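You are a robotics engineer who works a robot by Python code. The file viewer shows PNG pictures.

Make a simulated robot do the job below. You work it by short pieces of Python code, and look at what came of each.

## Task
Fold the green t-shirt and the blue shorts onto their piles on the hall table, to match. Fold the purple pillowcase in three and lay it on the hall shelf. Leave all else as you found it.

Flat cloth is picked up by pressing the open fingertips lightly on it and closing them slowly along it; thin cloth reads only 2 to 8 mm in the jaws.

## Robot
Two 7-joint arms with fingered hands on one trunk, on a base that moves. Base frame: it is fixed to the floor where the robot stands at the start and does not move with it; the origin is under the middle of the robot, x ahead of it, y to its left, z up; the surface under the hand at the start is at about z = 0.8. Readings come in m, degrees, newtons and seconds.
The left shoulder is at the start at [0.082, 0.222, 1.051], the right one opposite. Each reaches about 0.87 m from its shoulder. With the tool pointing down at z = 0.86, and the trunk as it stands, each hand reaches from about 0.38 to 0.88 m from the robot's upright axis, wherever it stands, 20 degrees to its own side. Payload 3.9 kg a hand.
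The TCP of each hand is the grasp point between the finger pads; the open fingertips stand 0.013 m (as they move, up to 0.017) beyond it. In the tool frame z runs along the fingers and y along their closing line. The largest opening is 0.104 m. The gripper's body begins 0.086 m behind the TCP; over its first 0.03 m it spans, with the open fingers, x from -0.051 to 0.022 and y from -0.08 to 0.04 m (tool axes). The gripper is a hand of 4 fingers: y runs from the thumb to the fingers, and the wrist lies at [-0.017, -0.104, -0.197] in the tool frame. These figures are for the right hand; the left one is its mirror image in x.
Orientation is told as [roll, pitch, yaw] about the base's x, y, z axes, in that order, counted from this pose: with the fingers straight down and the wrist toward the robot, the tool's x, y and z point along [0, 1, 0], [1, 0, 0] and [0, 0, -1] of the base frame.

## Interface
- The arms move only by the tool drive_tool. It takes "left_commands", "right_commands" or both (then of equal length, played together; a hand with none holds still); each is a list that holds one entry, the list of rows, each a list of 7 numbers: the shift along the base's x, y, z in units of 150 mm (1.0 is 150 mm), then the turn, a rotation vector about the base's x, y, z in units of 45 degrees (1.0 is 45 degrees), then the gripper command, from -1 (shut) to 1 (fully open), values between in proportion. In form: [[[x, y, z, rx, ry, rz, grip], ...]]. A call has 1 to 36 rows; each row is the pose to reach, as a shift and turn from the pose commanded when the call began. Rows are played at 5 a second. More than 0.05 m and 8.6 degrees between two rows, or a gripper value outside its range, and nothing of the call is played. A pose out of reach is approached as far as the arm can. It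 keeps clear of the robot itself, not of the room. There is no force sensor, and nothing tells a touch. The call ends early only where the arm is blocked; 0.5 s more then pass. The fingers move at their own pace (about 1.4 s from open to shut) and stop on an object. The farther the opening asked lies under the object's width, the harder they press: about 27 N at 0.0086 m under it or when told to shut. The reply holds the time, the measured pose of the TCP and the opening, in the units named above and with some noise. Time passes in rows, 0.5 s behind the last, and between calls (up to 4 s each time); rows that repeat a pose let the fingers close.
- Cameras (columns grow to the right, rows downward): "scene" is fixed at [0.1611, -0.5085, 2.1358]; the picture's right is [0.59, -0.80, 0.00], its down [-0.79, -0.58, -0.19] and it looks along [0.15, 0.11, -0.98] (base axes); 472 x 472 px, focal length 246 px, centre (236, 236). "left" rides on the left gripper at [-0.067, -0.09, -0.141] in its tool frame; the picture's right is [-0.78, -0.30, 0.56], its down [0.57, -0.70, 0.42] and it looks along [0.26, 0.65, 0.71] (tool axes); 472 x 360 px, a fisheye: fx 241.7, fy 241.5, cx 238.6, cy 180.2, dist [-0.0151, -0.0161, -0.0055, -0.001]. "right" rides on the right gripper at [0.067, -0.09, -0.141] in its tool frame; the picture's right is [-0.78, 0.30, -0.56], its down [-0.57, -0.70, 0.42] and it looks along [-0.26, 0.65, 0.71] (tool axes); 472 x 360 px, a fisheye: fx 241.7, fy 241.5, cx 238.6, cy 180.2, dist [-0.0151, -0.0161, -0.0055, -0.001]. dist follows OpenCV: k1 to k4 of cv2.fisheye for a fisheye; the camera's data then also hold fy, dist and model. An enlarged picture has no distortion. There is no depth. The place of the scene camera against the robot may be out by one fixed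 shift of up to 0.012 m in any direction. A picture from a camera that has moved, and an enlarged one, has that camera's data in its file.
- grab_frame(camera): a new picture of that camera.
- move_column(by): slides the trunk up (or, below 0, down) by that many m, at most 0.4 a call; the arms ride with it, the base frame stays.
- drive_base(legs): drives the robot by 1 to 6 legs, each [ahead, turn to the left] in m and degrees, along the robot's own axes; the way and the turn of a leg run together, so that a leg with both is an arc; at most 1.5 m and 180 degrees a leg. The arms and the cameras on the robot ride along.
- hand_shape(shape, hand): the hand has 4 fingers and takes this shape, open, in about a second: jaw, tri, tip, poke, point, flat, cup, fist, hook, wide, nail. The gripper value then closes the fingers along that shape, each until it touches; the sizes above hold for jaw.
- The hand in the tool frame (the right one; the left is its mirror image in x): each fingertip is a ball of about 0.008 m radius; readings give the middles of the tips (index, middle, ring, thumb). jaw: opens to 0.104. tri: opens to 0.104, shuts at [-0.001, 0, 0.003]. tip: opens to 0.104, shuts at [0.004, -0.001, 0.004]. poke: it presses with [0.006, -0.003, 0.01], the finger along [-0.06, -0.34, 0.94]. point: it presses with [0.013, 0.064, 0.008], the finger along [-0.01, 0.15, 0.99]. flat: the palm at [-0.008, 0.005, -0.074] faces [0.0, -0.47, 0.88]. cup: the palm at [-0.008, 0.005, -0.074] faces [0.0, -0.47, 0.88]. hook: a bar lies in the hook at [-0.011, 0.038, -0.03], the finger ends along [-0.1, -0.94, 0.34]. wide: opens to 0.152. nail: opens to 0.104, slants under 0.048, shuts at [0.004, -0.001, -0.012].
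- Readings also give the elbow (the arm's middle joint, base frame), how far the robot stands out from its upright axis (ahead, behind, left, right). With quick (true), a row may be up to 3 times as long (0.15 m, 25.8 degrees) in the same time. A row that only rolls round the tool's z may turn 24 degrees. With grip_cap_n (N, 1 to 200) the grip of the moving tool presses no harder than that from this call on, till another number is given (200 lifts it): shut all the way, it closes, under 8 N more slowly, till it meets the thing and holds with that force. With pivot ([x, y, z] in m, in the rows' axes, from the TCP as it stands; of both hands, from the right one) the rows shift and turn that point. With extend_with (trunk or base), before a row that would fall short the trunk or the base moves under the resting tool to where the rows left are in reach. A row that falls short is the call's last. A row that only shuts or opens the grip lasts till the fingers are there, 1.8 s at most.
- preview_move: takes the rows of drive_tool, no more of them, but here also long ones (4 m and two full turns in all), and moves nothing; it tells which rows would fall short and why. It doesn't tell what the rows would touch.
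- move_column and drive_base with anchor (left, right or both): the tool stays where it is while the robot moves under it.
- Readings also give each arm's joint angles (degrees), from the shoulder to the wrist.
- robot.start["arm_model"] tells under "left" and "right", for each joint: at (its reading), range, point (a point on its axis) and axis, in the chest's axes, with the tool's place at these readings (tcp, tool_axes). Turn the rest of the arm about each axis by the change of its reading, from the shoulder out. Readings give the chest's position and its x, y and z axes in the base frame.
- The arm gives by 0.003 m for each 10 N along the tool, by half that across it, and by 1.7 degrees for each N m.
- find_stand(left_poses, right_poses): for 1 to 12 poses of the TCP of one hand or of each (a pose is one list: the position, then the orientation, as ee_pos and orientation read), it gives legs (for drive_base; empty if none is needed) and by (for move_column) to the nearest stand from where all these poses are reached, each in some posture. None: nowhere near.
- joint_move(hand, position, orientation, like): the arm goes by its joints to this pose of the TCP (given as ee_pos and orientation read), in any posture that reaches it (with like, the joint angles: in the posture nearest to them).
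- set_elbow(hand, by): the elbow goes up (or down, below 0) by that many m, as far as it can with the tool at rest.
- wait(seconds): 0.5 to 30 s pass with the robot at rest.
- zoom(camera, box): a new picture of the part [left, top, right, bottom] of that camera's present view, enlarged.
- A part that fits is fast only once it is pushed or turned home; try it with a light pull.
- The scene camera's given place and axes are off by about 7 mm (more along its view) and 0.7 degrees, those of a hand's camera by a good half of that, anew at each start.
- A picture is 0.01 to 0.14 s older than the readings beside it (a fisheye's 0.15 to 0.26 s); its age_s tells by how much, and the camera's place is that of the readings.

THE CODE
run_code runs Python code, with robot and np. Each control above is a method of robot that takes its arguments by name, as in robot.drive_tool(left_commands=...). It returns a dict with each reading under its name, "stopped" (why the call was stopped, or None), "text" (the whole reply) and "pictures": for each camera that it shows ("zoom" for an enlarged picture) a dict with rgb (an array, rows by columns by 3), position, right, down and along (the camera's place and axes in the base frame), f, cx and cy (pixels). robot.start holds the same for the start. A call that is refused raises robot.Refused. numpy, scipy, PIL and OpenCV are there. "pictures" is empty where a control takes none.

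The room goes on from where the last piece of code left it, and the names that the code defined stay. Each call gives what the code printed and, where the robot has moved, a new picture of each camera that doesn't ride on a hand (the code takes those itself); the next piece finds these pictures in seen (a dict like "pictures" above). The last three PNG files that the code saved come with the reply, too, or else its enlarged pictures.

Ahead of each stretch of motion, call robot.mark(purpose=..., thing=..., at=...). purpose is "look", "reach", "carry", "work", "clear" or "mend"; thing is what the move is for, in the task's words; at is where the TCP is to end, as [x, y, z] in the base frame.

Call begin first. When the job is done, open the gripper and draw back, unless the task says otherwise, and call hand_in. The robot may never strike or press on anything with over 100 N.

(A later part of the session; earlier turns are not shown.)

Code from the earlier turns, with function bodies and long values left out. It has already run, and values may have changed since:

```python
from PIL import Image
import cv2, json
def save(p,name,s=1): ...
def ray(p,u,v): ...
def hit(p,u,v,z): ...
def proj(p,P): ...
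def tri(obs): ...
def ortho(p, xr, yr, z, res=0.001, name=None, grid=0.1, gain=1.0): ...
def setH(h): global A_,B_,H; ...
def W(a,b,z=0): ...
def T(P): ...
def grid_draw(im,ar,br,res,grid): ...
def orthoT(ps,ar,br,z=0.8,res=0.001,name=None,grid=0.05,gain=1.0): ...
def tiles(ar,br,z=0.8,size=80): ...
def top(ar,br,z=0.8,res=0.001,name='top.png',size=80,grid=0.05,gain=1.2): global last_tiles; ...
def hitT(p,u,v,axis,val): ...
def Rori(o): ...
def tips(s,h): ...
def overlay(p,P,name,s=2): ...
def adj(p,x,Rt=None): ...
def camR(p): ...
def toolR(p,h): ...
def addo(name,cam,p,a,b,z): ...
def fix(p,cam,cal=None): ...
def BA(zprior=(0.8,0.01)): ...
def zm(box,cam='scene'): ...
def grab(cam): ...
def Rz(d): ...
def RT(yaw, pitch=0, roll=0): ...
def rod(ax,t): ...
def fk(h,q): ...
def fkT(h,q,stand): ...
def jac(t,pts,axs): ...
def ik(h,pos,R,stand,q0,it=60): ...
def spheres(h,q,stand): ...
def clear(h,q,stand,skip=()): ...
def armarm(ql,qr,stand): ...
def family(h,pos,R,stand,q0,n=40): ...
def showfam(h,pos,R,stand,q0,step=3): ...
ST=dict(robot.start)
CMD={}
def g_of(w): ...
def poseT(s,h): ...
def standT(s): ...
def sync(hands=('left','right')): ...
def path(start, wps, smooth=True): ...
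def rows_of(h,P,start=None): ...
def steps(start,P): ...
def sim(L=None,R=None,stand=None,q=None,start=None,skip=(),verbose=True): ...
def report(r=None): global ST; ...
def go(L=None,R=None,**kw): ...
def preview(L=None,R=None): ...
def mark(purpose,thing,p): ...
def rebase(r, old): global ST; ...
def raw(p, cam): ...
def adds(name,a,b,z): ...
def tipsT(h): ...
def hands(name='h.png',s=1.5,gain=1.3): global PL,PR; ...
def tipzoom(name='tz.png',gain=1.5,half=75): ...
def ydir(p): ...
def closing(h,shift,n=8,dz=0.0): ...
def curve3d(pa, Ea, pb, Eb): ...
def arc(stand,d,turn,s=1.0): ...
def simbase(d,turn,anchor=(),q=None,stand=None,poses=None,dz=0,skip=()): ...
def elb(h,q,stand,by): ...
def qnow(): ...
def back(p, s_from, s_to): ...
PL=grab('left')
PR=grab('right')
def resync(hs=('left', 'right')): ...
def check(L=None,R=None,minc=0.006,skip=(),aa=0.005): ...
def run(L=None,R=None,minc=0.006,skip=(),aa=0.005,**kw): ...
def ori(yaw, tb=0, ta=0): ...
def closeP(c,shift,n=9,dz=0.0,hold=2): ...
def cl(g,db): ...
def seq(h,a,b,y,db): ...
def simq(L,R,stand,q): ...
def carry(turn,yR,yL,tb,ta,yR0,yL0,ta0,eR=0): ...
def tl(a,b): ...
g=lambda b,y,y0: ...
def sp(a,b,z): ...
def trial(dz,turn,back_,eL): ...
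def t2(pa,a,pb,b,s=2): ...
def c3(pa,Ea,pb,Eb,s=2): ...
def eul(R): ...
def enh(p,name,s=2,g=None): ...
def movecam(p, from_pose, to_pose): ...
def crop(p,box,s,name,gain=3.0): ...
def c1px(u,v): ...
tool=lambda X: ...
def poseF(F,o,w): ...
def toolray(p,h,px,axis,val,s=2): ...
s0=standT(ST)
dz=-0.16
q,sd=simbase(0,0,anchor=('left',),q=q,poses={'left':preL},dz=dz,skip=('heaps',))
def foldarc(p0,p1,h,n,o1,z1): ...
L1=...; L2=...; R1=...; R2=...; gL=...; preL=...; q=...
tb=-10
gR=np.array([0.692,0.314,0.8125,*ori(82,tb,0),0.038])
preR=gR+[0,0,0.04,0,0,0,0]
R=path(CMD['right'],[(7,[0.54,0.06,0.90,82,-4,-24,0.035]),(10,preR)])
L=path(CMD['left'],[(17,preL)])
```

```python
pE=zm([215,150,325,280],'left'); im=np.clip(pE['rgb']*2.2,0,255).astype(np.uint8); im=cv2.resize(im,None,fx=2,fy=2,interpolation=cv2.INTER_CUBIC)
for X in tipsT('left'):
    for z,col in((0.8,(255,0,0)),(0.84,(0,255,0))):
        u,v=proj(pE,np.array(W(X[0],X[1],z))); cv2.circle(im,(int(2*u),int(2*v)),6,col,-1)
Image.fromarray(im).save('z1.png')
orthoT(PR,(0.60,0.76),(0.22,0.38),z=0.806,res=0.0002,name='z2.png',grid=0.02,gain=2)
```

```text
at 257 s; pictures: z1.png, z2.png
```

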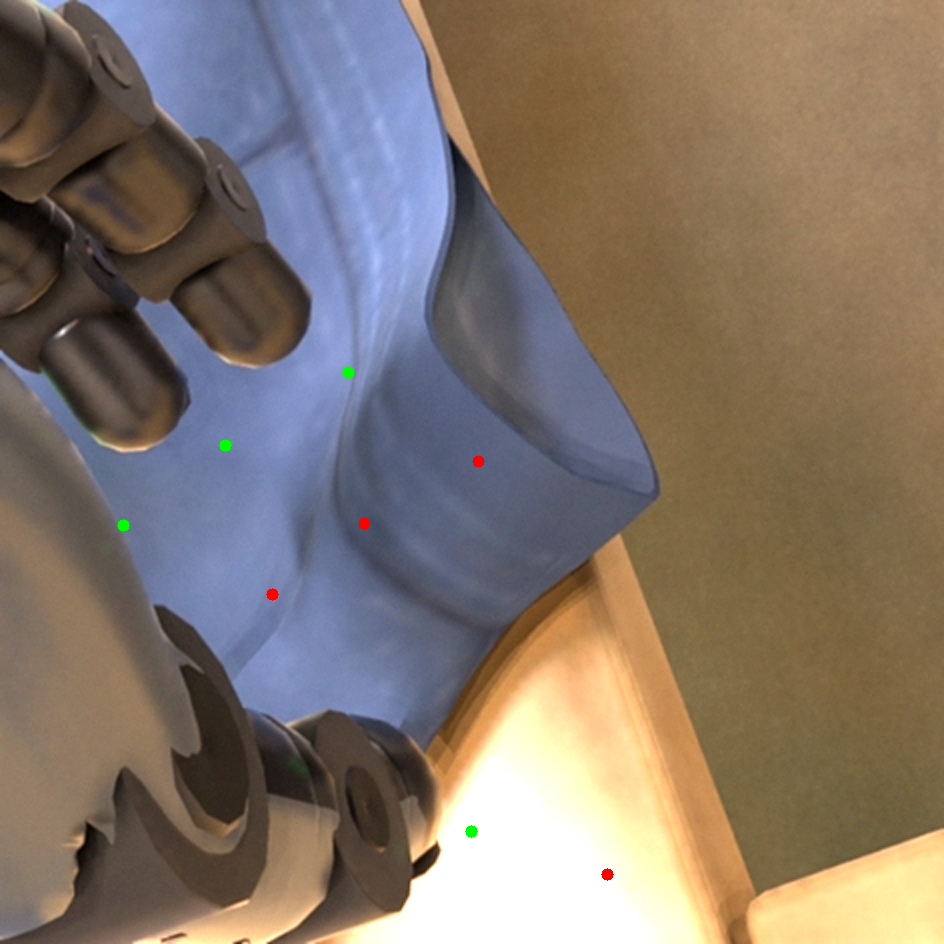

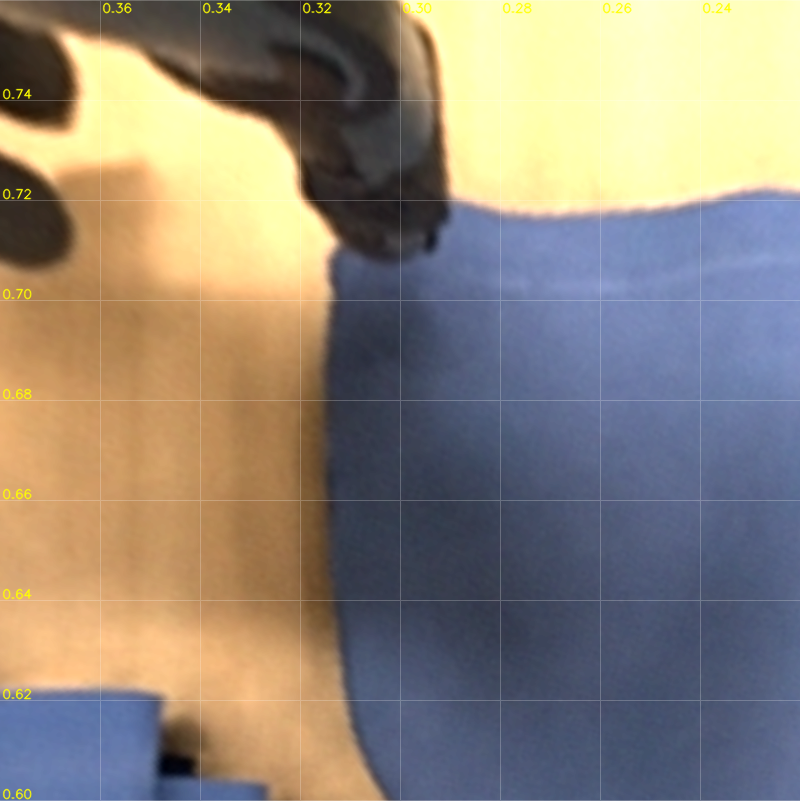

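```python
gL=np.array([0.430,0.2495,0.8115,*ori(-82,0,-3),0.048]); gR=np.array([0.696,0.319,0.8125,*ori(82,tb,-3),0.038])
L1=np.vstack([path(CMD['left'],[(6,gL)]),closeP(gL,0.022,dz=0.001)]); R1=np.vstack([path(CMD['right'],[(6,gR)]),closeP(gR,-0.017,dz=0.001)])
mark('reach','blue shorts',L1[-1])
run(L1,R1,skip=('heaps','table','side'),grip_cap_n=16)
hands('h.png'); tipzoom()
```

```text
left n 17 step (0.015, 0.7) err 0.0003 clear (0.056, 'upper-lwall', 0) marg (37, 'j4', 0) q [ 30  39 -73  95  81 -45 -64] elb [0.16 0.48 1.18]
  right n 17 step (0.01, 0.7) err 0.0002 clear (0.175, 'hand-fwall', 4) marg (26, 'j2', 5) q [ 37   7 -46  47  40 -34 -28] elb [ 0.45 -0.03  1.16]
  arm-arm (0.089, 'hand-cam', 0)
t 261.0 stand [ 0.113  0.048 25.361  1.381]
  left [0.4317 0.2275 0.8141] [-82.5  -3.4  -0.3] dev [-1.4 -0.2  1.6] w 0.0066 q [ 30  39 -72  94  82 -45 -66] elb [0.16 0.48 1.18] (0.075, 'cam-heaps')
  right [0.6923 0.3019 0.8149] [ 82.3   1.  -10.1] dev [-1.4 -0.2  1.4] w 0.0084 q [ 37   7 -46  46  42 -33 -30] elb [ 0.45 -0.03  1.16] (0.116, 'cam-table')
at 261 s; pictures: scene, h.png, tz.png
```

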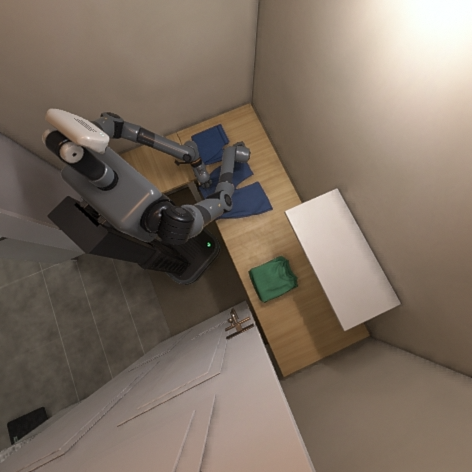

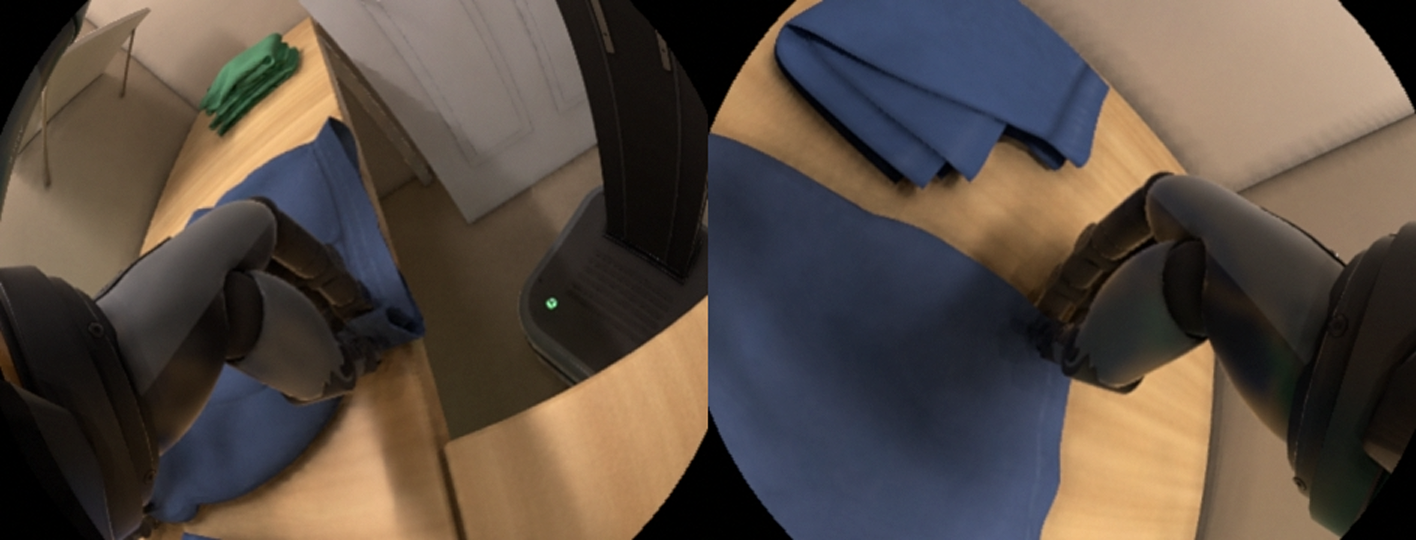

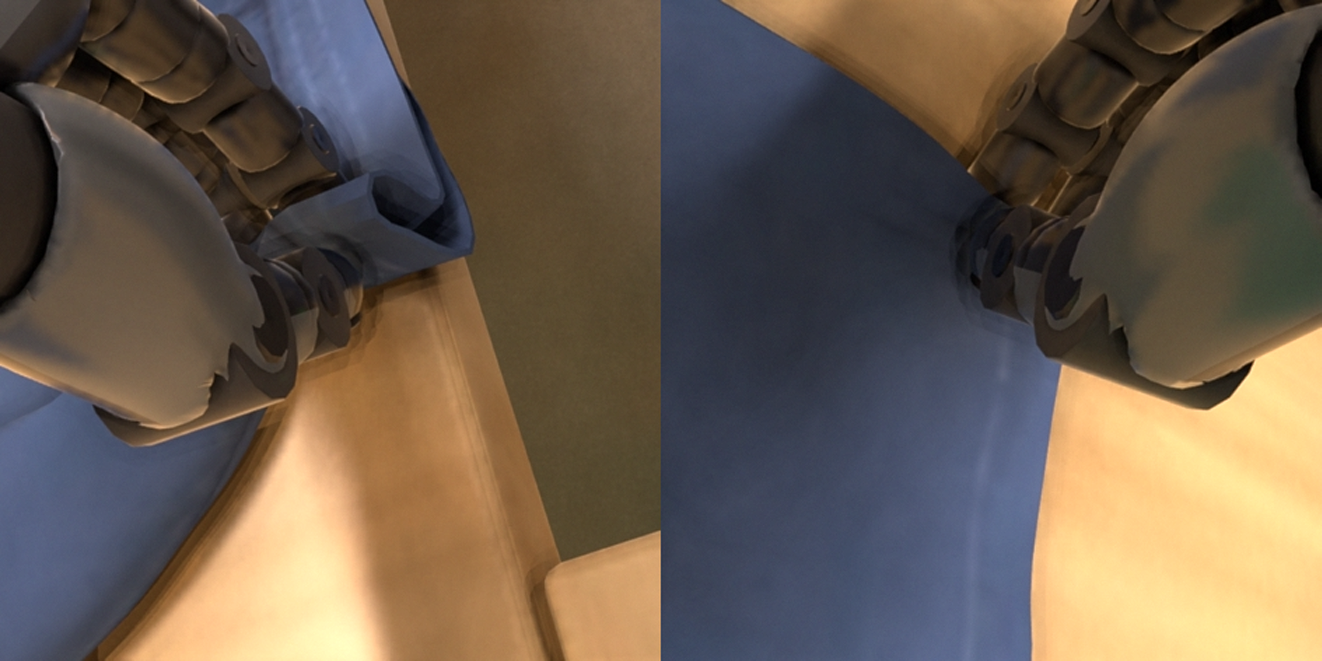

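```python
L2=foldarc(CMD['left'],[0.440,0.032],0.072,20,ori(-82,0,24),0.838); R2=foldarc(CMD['right'],[0.708,-0.008],0.122,20,ori(82,tb,24),0.832)
mark('work','blue shorts',L2[-1])
run(L2[:10],R2[:10],skip=('heaps','table','side'))
hands('h.png',gain=1.7)
top((0.38,0.80),(-0.12,0.40),z=0.805,res=0.0006,name='top.png',size=70,gain=1.6)
```

```text
left n 10 step (0.019, 1.7) err 0.0003 clear (0.077, 'upper-lwall', 3) marg (33, 'j4', 7) q [ 36  30 -79 111  49 -60 -24] elb [0.2  0.45 1.17]
  right n 10 step (0.031, 1.7) err 0.0000 clear (0.122, 'fore-shelf', 9) marg (32, 'j2', 0) q [ 12  39 -29 101  57 -43 -33] elb [ 0.42 -0.24  1.15]
  arm-arm (0.092, 'hand-cam', 0)
t 264.3 stand [ 0.113  0.05  25.372  1.38 ]
  left [0.4353 0.1294 0.8956] [-82.   10.2   1.6] dev [-1.3 -0.5 -1.6] w 0.0057 q [ 35  30 -79 110  48 -60 -25] elb [0.2  0.45 1.17] (0.116, 'upper-lwall')
  right [0.7003 0.147  0.9445] [ 81.8 -12.3  -8. ] dev [-0.5 -0.  -0.2] w 0.0019 q [ 12  40 -29 100  58 -42 -34] elb [ 0.42 -0.24  1.16] (0.121, 'fore-shelf')
at 264 s; pictures: scene, h.png, top.png
```

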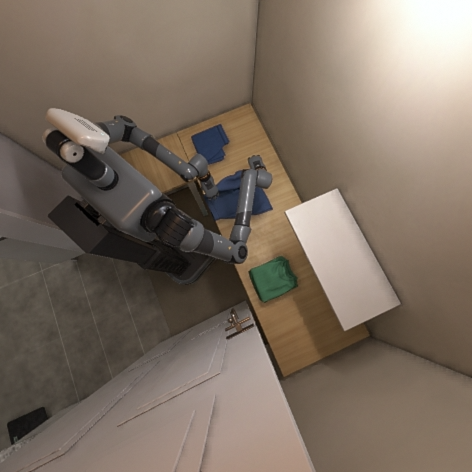

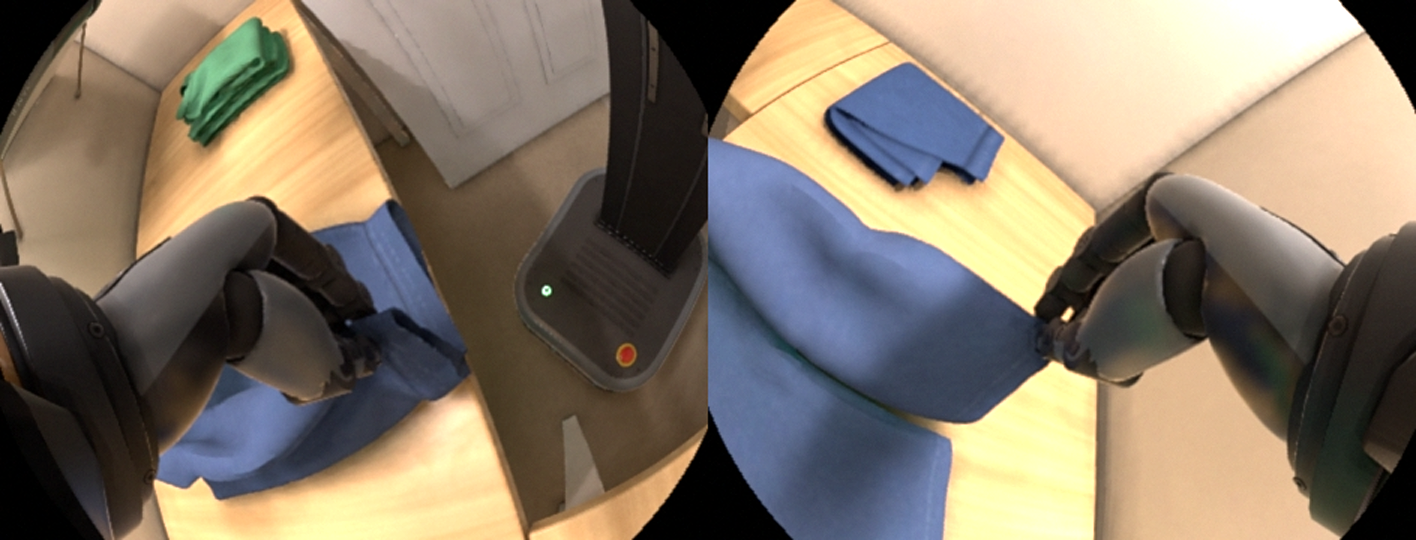

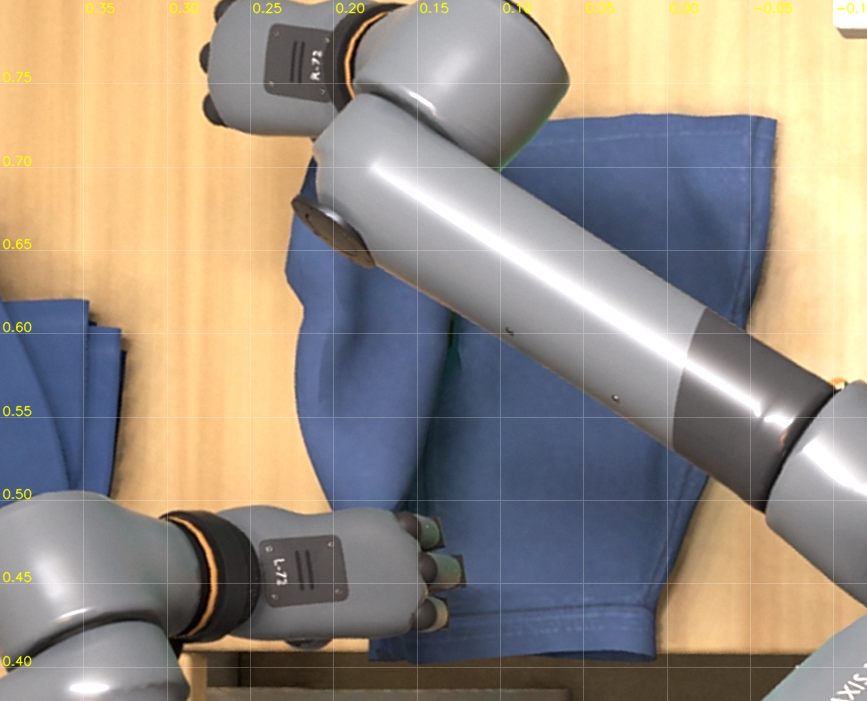

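```python
pE=zm([85,190,255,360],'left'); save({'rgb':np.clip(pE['rgb']*2.0,0,255)},'z1.png',2)
pF=zm([140,150,280,290],'right'); save({'rgb':np.clip(pF['rgb']*2.0,0,255)},'z2.png',2)
```

```text
at 264 s; pictures: z1.png, z2.png
```

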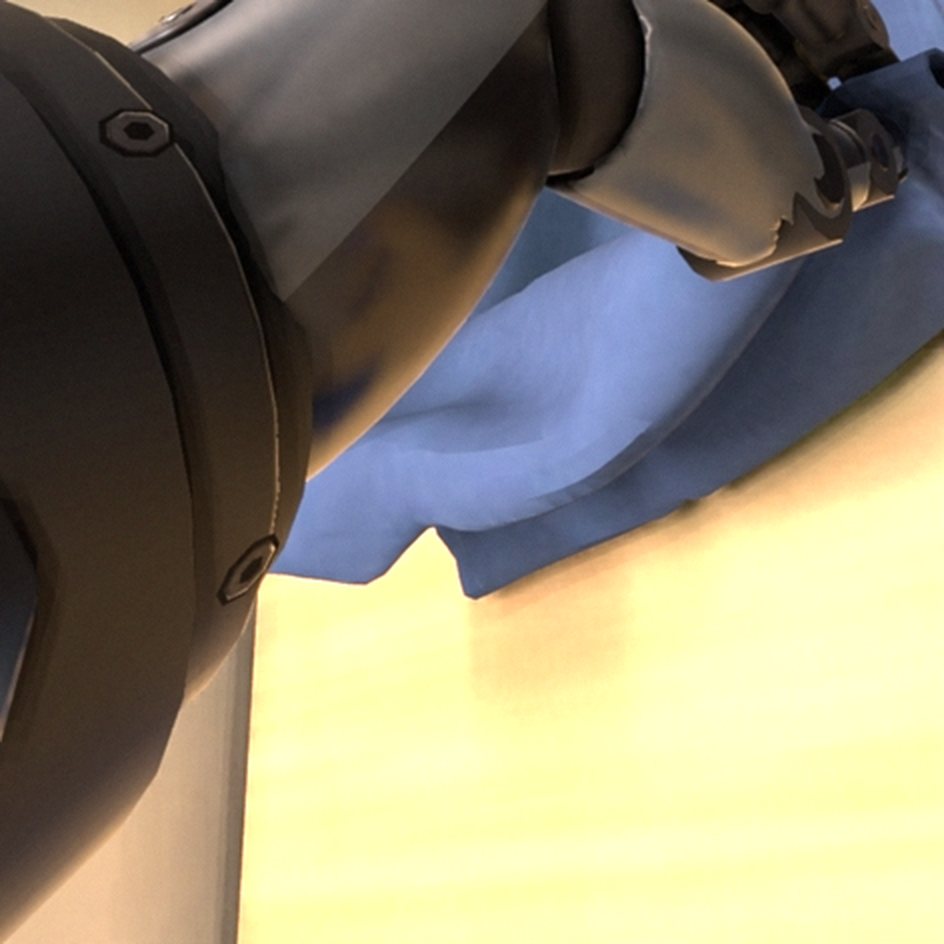

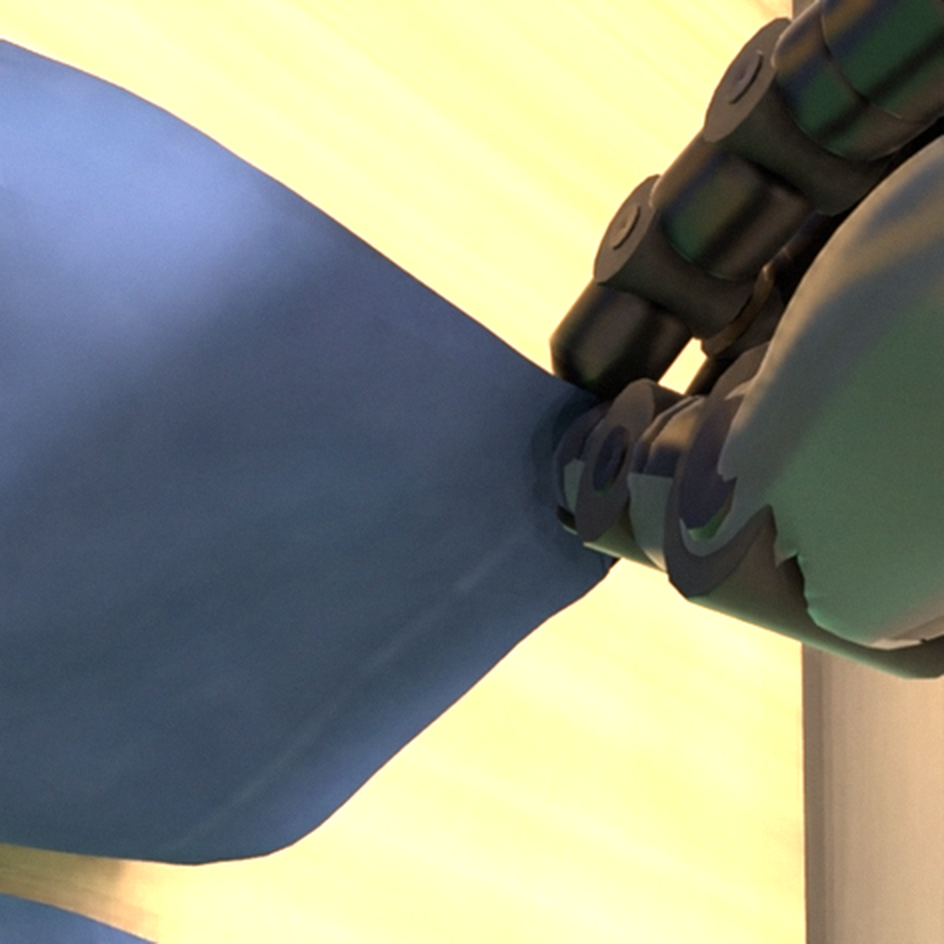

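```python
mark('work','blue shorts',L2[-1])
run(L2[10:],R2[10:],skip=('heaps','table','side'))
hands('h.png',gain=1.7)
top((0.38,0.80),(-0.16,0.30),z=0.81,res=0.0005,name='top.png',size=70,gain=1.6)
```

```text
left n 10 step (0.019, 1.7) err 0.0002 clear (0.13, 'upper-lwall', 0) marg (27, 'j2', 9) q [ 37   4 -90  86  36 -66 -13] elb [0.25 0.33 1.14]
  right n 10 step (0.03, 1.7) err 0.0000 clear (0.036, 'fore-shelf', 5) marg (42, 'j4', 0) q [  2  38 -10  72 108 -50 -97] elb [ 0.38 -0.26  1.15]
  arm-arm (0.125, 'hand-cam', 0)
t 266.9 stand [ 0.113  0.049 25.366  1.38 ]
  left [0.4385 0.0312 0.8371] [-81.5  23.4   3.5] dev [-1.5 -0.8 -0.9] w 0.0051 q [ 37   4 -90  85  36 -65 -14] elb [0.25 0.33 1.14] (0.178, 'cam-table')
  right [ 0.7064 -0.008   0.8304] [ 81.2 -25.4  -6.1] dev [-1.6 -0.  -1.6] w 0.0019 q [  3  36  -8  70 107 -51 -98] elb [ 0.38 -0.25  1.14] (0.044, 'wrist-bracket')
at 267 s; pictures: scene, h.png, top.png
```

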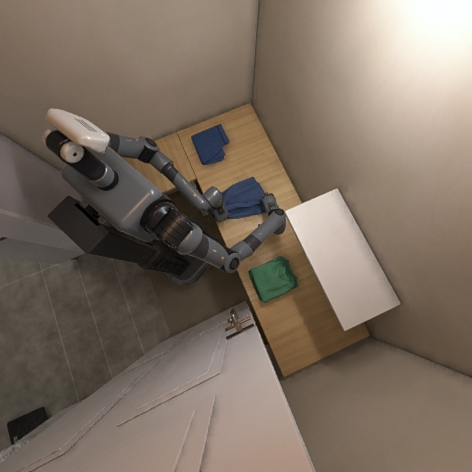

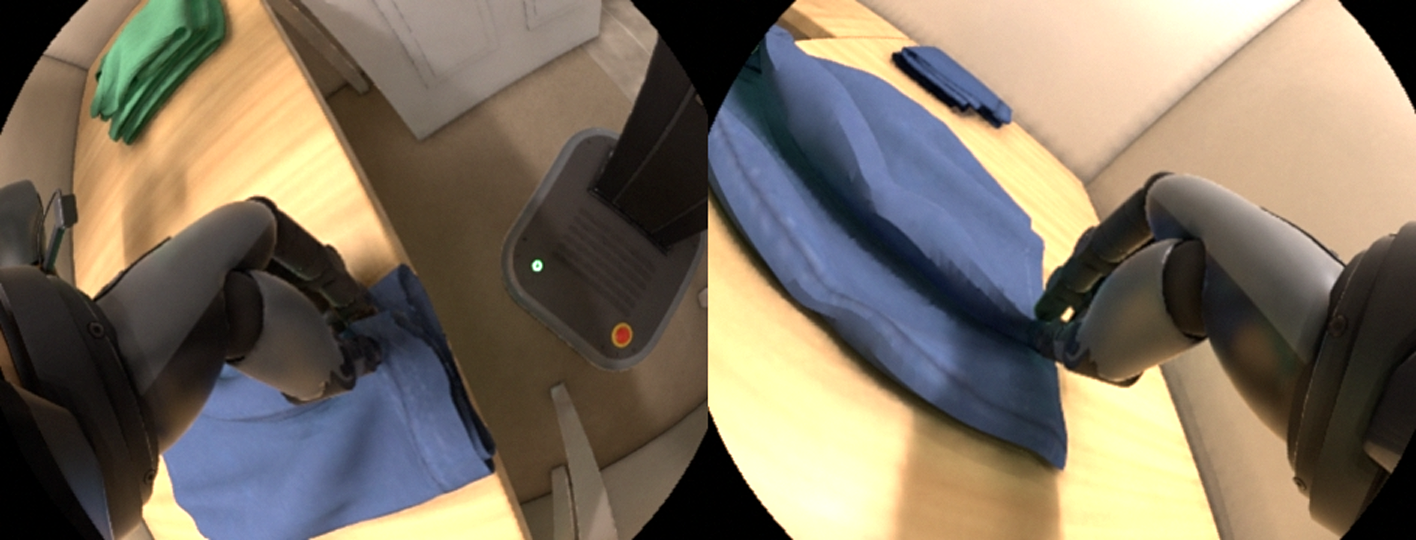

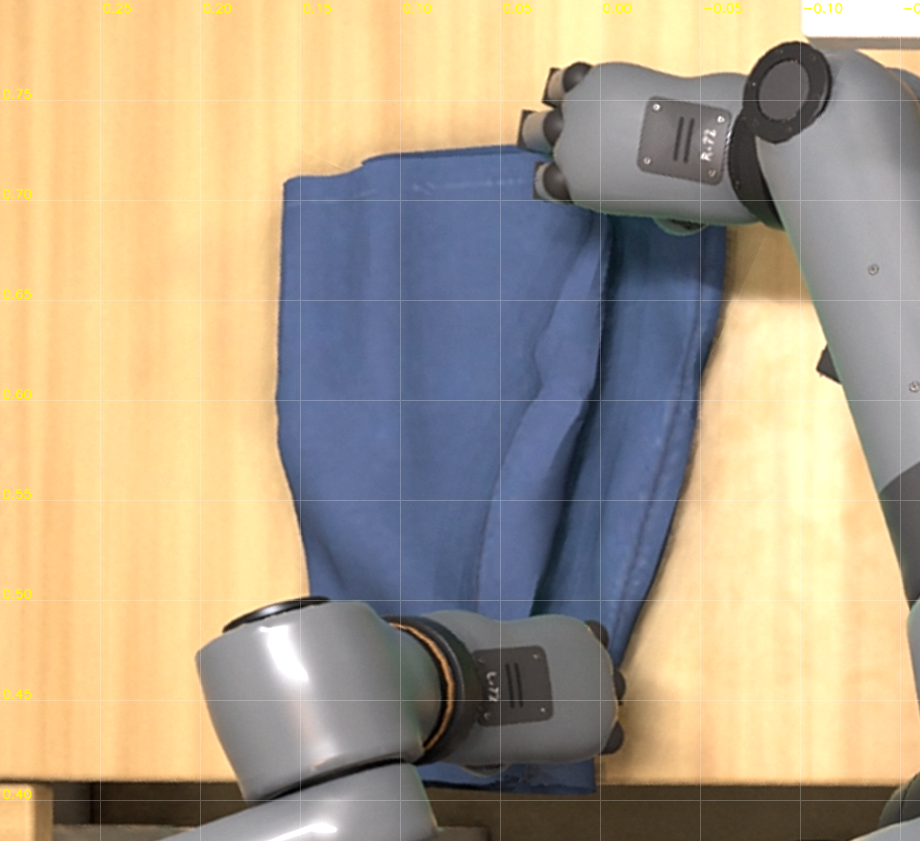

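```python
R=path(CMD['right'],[(4,[0.705,-0.018,0.882,*ori(82,-16,16),0]),(3,[0.706,-0.038,0.868,*ori(82,-18,16),0]),(4,[0.709,-0.050,0.828,*ori(82,-18,20),0])])
L=path(CMD['left'],[(4,[0.440,0.034,0.858,*ori(-82,0,24),0]),(3,[0.440,0.026,0.85,*ori(-82,0,24),0]),(4,[0.440,0.022,0.835,*ori(-82,0,26),0])])
mark('work','blue shorts',R[-1])
run(L,R,skip=('heaps','table','side'))
hands('h.png',gain=1.7)
top((0.38,0.80),(-0.16,0.30),z=0.81,res=0.0005,name='top.png',size=70,gain=1.6)
```

```text
left n 11 step (0.007, 0.7) err 0.0001 clear (0.227, 'upper-lwall', 3) marg (24, 'j2', 9) q [ 38   1 -91  82  35 -68 -12] elb [0.26 0.32 1.14]
  right n 11 step (0.018, 3.4) err 0.0002 clear (0.041, 'wrist-shelf', 3) marg (49, 'j4', 3) q [  -4   39   -6   78  106  -44 -102] elb [ 0.35 -0.28  1.15]
  arm-arm (0.133, 'hand-cam', 3)
t 269.6 stand [ 0.114  0.049 25.361  1.38 ]
  left [0.4378 0.0212 0.8338] [-81.3  25.3   4. ] dev [-2.2 -0.8 -1.2] w 0.005 q [ 37   1 -91  82  35 -67 -12] elb [0.26 0.32 1.14] (0.176, 'cam-table')
  right [ 0.7087 -0.0515  0.8276] [ 81.7 -22.4 -14.8] dev [-0.3 -1.5 -0.4] w 0.0019 q [  -4   38   -6   76  106  -45 -103] elb [ 0.36 -0.28  1.15] (0.059, 'wrist-bracket')
at 270 s; pictures: scene, h.png, top.png
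```

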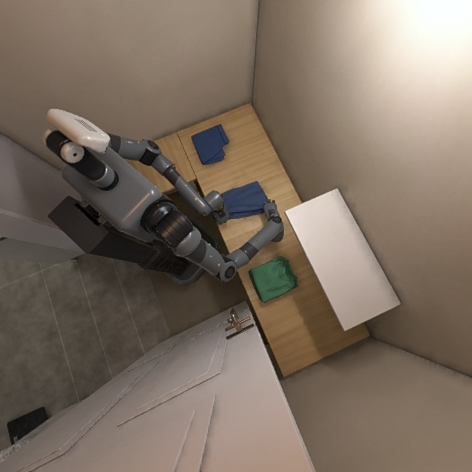

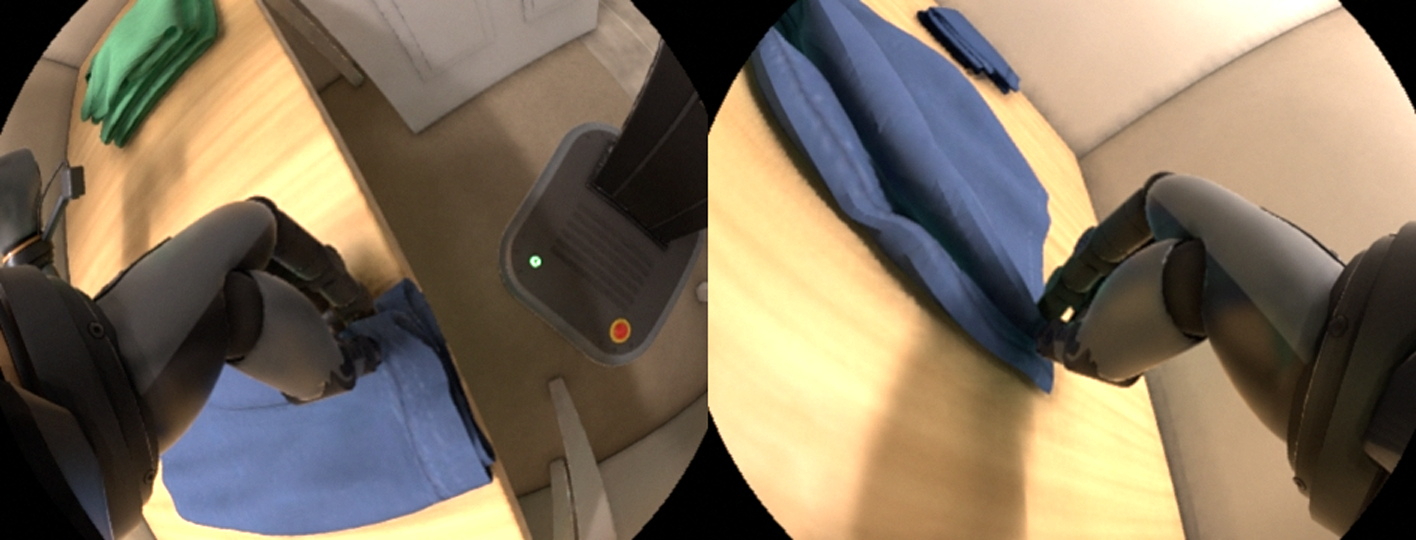

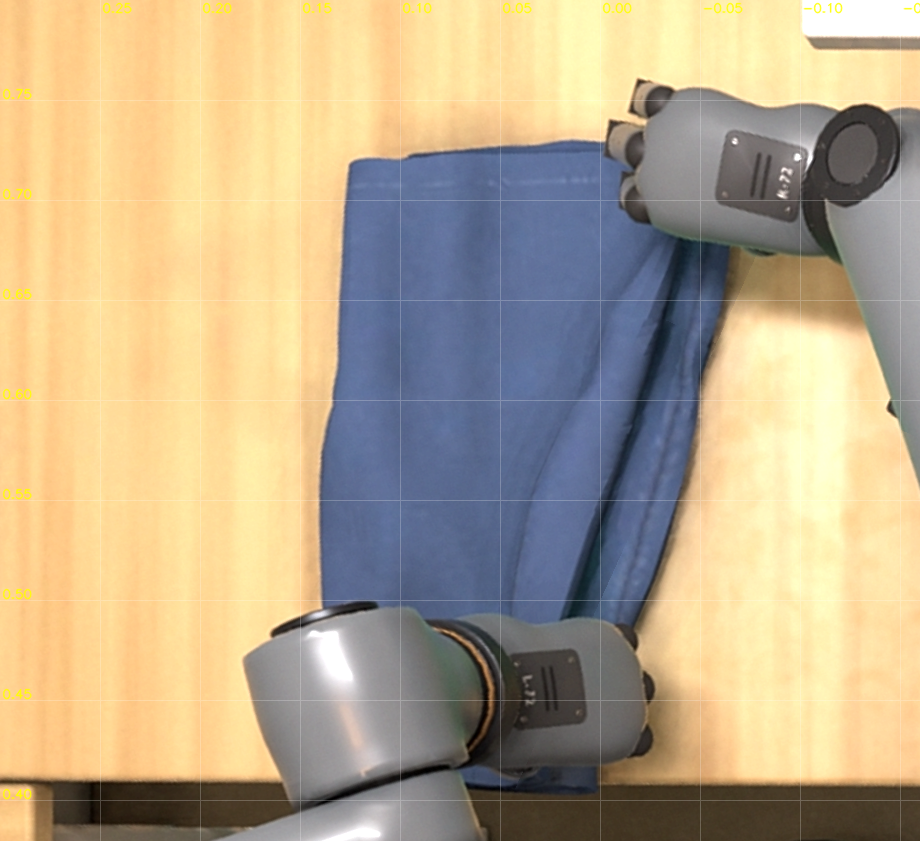

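```python
R=path(CMD['right'],[(4,[0.709,-0.066,0.834,*ori(82,-18,20),0.034]),(3,[0.705,-0.088,0.858,*ori(80,-18,16),0.04]),(6,[0.62,-0.10,0.90,*ori(58,-12,8),0.045])])
L=path(CMD['left'],[(4,[0.440,0.006,0.842,*ori(-82,0,26),0.034]),(3,[0.440,-0.012,0.862,*ori(-80,0,24),0.04]),(6,[0.425,0.04,0.915,*ori(-62,0,4),0.045])])
mark('clear','blue shorts',R[-1])
run(L,R,skip=('heaps','table','side'))
hands('h.png',gain=1.7)
top((0.38,0.80),(-0.16,0.30),z=0.81,res=0.0005,name='top.png',size=70,gain=1.6)
```

```text
left n 13 step (0.018, 6.3) err 0.0002 clear (0.166, 'upper-lwall', 12) marg (20, 'j2', 5) q [ 25  21 -81 112  24 -59   2] elb [0.17 0.4  1.13]
  right n 13 step (0.022, 5.2) err 0.0002 clear (0.018, 'upper-knob', 10) marg (27, 'j4', 12) q [-34  51  -7 117  62 -23 -33] elb [ 0.26 -0.37  1.22]
  arm-arm (0.137, 'fing-cam', 8)
t 273.1 stand [ 0.114  0.049 25.366  1.381]
  left [0.424  0.0397 0.9129] [-62.4   3.4   2.3] dev [-1.  -0.3 -2.1] w 0.0429 q [ 29  23 -84 111  24 -56   6] elb [0.19 0.41 1.14] (0.155, 'upper-lwall')
  right [ 0.6203 -0.1006  0.8998] [ 57.7 -13.5  -5.8] dev [ 0.3 -0.6 -0.2] w 0.0445 q [-33  51  -7 116  64 -22 -36] elb [ 0.25 -0.37  1.22] (0.032, 'upper-knob')
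at 273 s; pictures: scene, h.png, top.png
```

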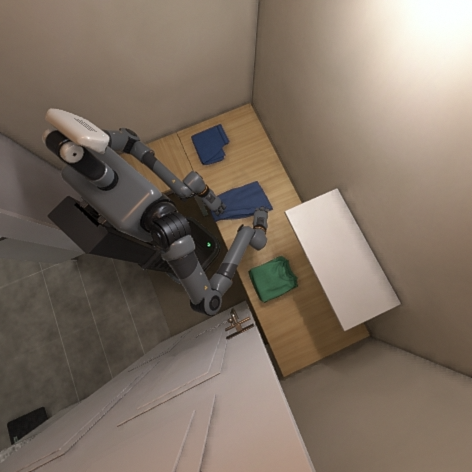

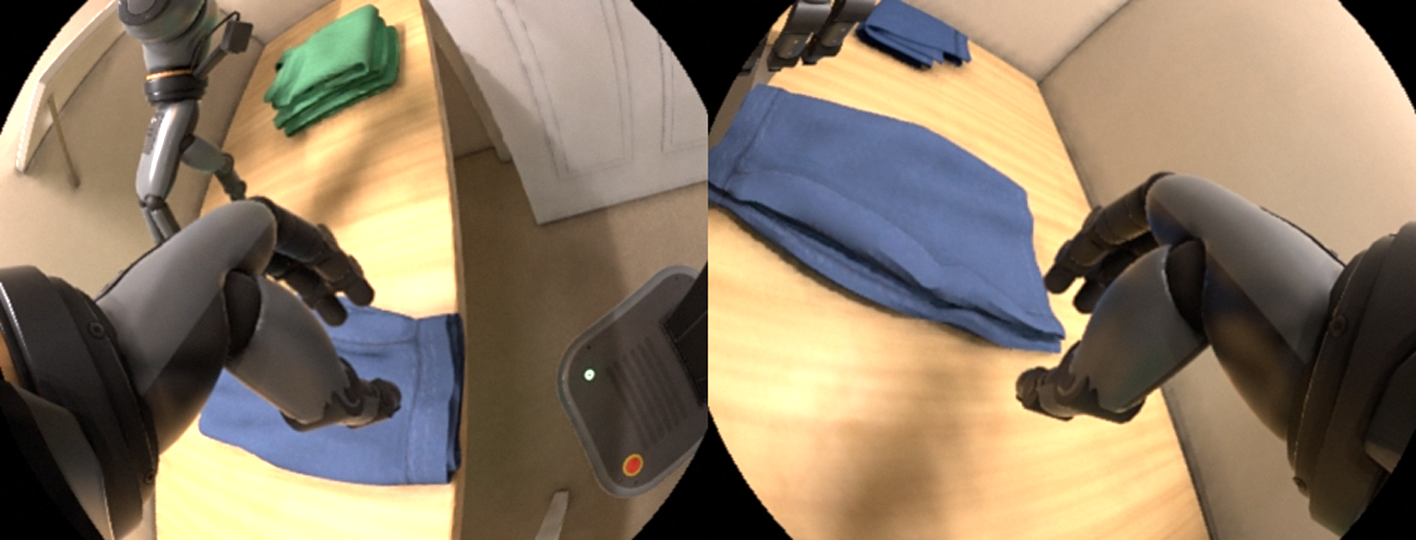

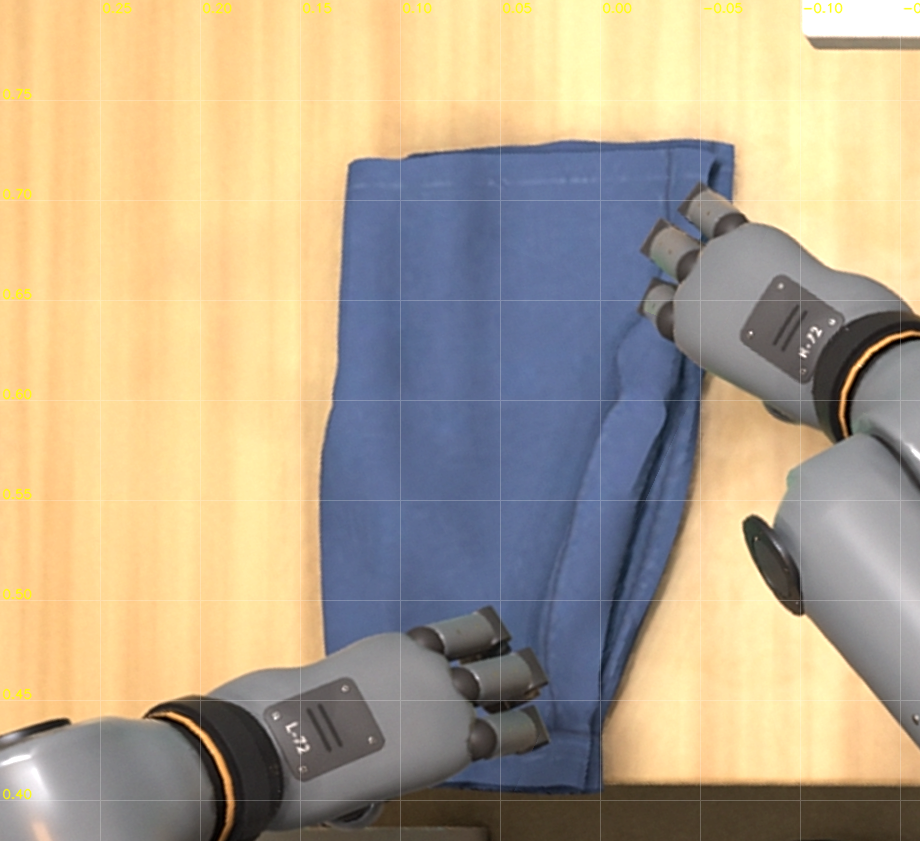

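```python
pE=zm([215,195,345,325],'left'); save({'rgb':np.clip(pE['rgb']*2.0,0,255)},'z1.png',2)
orthoT(PL,(0.37,0.53),(-0.04,0.18),z=0.808,res=0.00025,name='z2.png',grid=0.02,gain=2)
pF=zm([0,40,140,180],'right'); save({'rgb':np.clip(pF['rgb']*2.0,0,255)},'z3.png',2)
print(T(np.array(PL['position'])))
```

```text
[0.31948273 0.07981896 1.06168715]
at 273 s; pictures: z1.png, z2.png, z3.png
```

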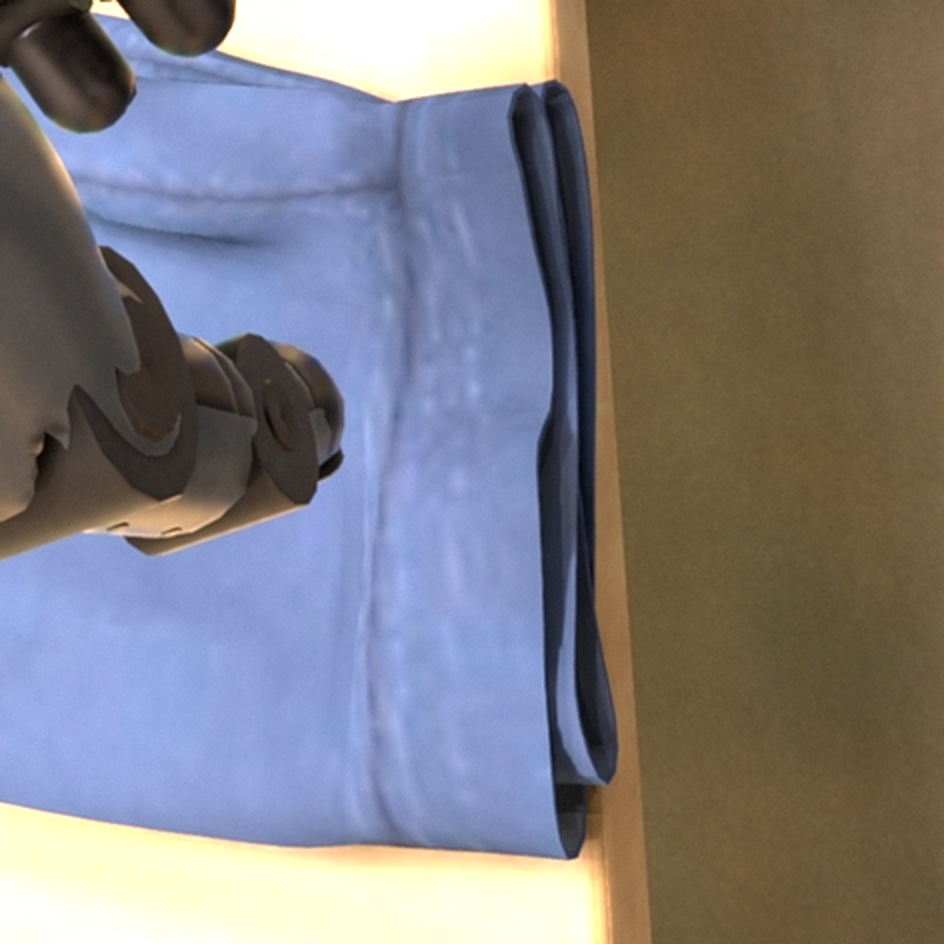

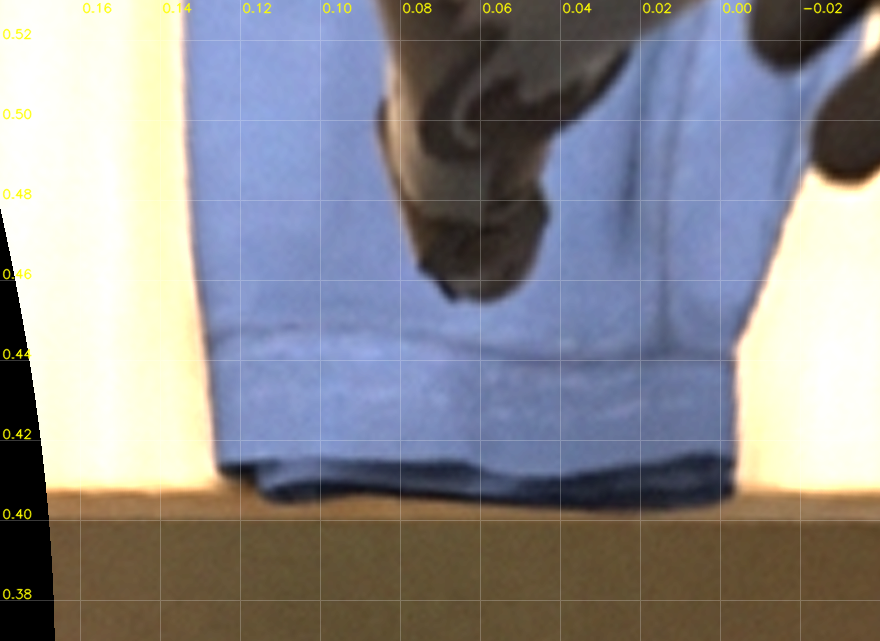

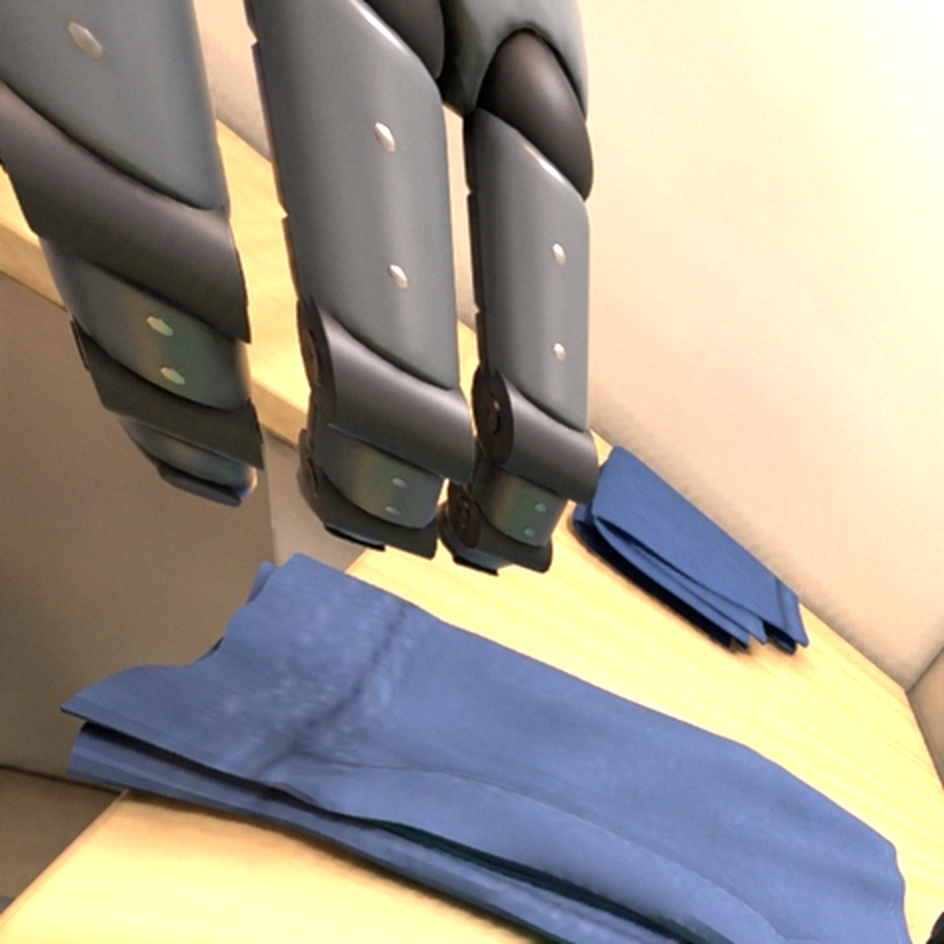

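```python
resync()
def poseTF(F,o,w,h='right'):
    # pose from the place of the point between index and middle tips
    Rm=RT(*o); return np.array([*(np.array(F)-Rm@np.array([0.0,w/2+0.008,0.004])),*o,w])
for yaw in(0,12):
    o=[yaw,-16,0]; g=poseTF([0.432,0.066,0.8125],o,0.032); pre=g+[-0.004,0,0.04,0,0,0,0]
    R=path(CMD['right'],[(6,[0.52,-0.04,0.895,35,-12,-2,0.04]),(9,pre)])
    L=path(CMD['left'],[(10,[0.45,0.24,0.94,-40,0,-8,0.05]),(5,[0.47,0.28,0.95,-32,0,-8,0.06])])
    q=sim(L,R,skip=('heaps',))
    R1=np.vstack([path(pre,[(4,g)])]+[poseTF([0.432,0.066,0.8125+0.001*s],[yaw,-16+10*s,0],0.032*(1-s)) for s in np.linspace(0,1,10)[1:]])
    q=sim(None,R1,q=q,start={'right':pre},skip=('heaps','table'))
    R2=foldarc(R1[-1],[0.765,0.058],0.135,22,[yaw,24,0],0.84)
    q=sim(None,R2,q=q,start={'right':R1[-1]},skip=('heaps','table'))
    preview(None,np.vstack([R[::2],R1[::3],R2[1::2]]))
```

```text
left n 15 step (0.028, 3.3) err 0.0003 clear (0.041, 'upper-lwall', 12) marg (22, 'j4', 7) q [ 24  55 -61 121  48 -43  11] elb [0.1  0.53 1.22]
  right n 15 step (0.026, 5.1) err 0.0053 clear (0.042, 'upper-knob', 0) marg (3, 'j1', 9) q [ -59   -8  -30  100 -109  -31  107] elb [ 0.03 -0.14  1.2 ]
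  arm-arm (0.126, 'fing-fing', 3)
  right n 13 step (0.014, 1.1) err 0.0001 clear (0.176, 'cam-side', 3) marg (3, 'j2', 10) q [-56 -20 -24  97 -89 -24  79] elb [ 0.05 -0.08  1.19]
  arm-arm (0.178, 'cam-cam', 12)
  right n 22 step (0.031, 1.7) err 0.0003 clear (0.077, 'hand-fwall', 21) marg (3, 'j2', 0) q [ 29  -1  13  54 -10 -69  25] elb [ 0.42 -0.04  1.14]
  arm-arm (0.119, 'cam-cam', 6)
right hand would fall short: row 14, 15, 16, 17, 18, 19, 20, 21, 22, 23, 24 (row 14: the arm would meet the other arm; short by 0.008 m and 1.0 degrees; another posture of the arm reaches the last pose; with extend_with the robot looks for a place from which the rows are in reach)
right fingertips at the last pose, as now bent (base frame): [[0.722, -0.328, 0.824], [0.712, -0.346, 0.824], [0.704, -0.365, 0.828], [0.669, -0.309, 0.849]]
  left n 15 step (0.028, 3.3) err 0.0003 clear (0.041, 'upper-lwall', 12) marg (22, 'j4', 7) q [ 24  55 -61 121  48 -43  11] elb [0.1  0.53 1.22]
  right n 15 step (0.026, 5.0) err 0.0003 clear (0.043, 'upper-knob', 0) marg (3, 'j1', 9) q [ -58    0  -28  103 -106  -22  103] elb [ 0.04 -0.18  1.2 ]
  arm-arm (0.126, 'fing-fing', 3)
  right n 13 step (0.014, 1.1) err 0.0002 clear (0.203, 'cam-side', 3) marg (3, 'j2', 11) q [-57 -20 -23  99 -73 -15  55] elb [ 0.04 -0.08  1.19]
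  arm-arm (0.189, 'fing-fing', 0)
  right n 22 step (0.031, 1.7) err 0.0000 clear (0.074, 'hand-fwall', 21) marg (5, 'j2', 0) q [ 29   0  11  54  -6 -69  13] elb [ 0.42 -0.04  1.14]
  arm-arm (0.137, 'cam-cam', 6)
right hand would fall short: row 16, 17, 18, 19, 20, 21, 22, 23, 24 (row 16: the arm would meet the other arm; short by 0.007 m and 0.0 degrees; another posture of the arm reaches the last pose; with extend_with the robot looks for a place from which the rows are in reach)
right fingertips at the last pose, as now bent (base frame): [[0.723, -0.322, 0.824], [0.717, -0.341, 0.824], [0.712, -0.362, 0.828], [0.667, -0.315, 0.849]]
at 273 s; pictures: scene
```

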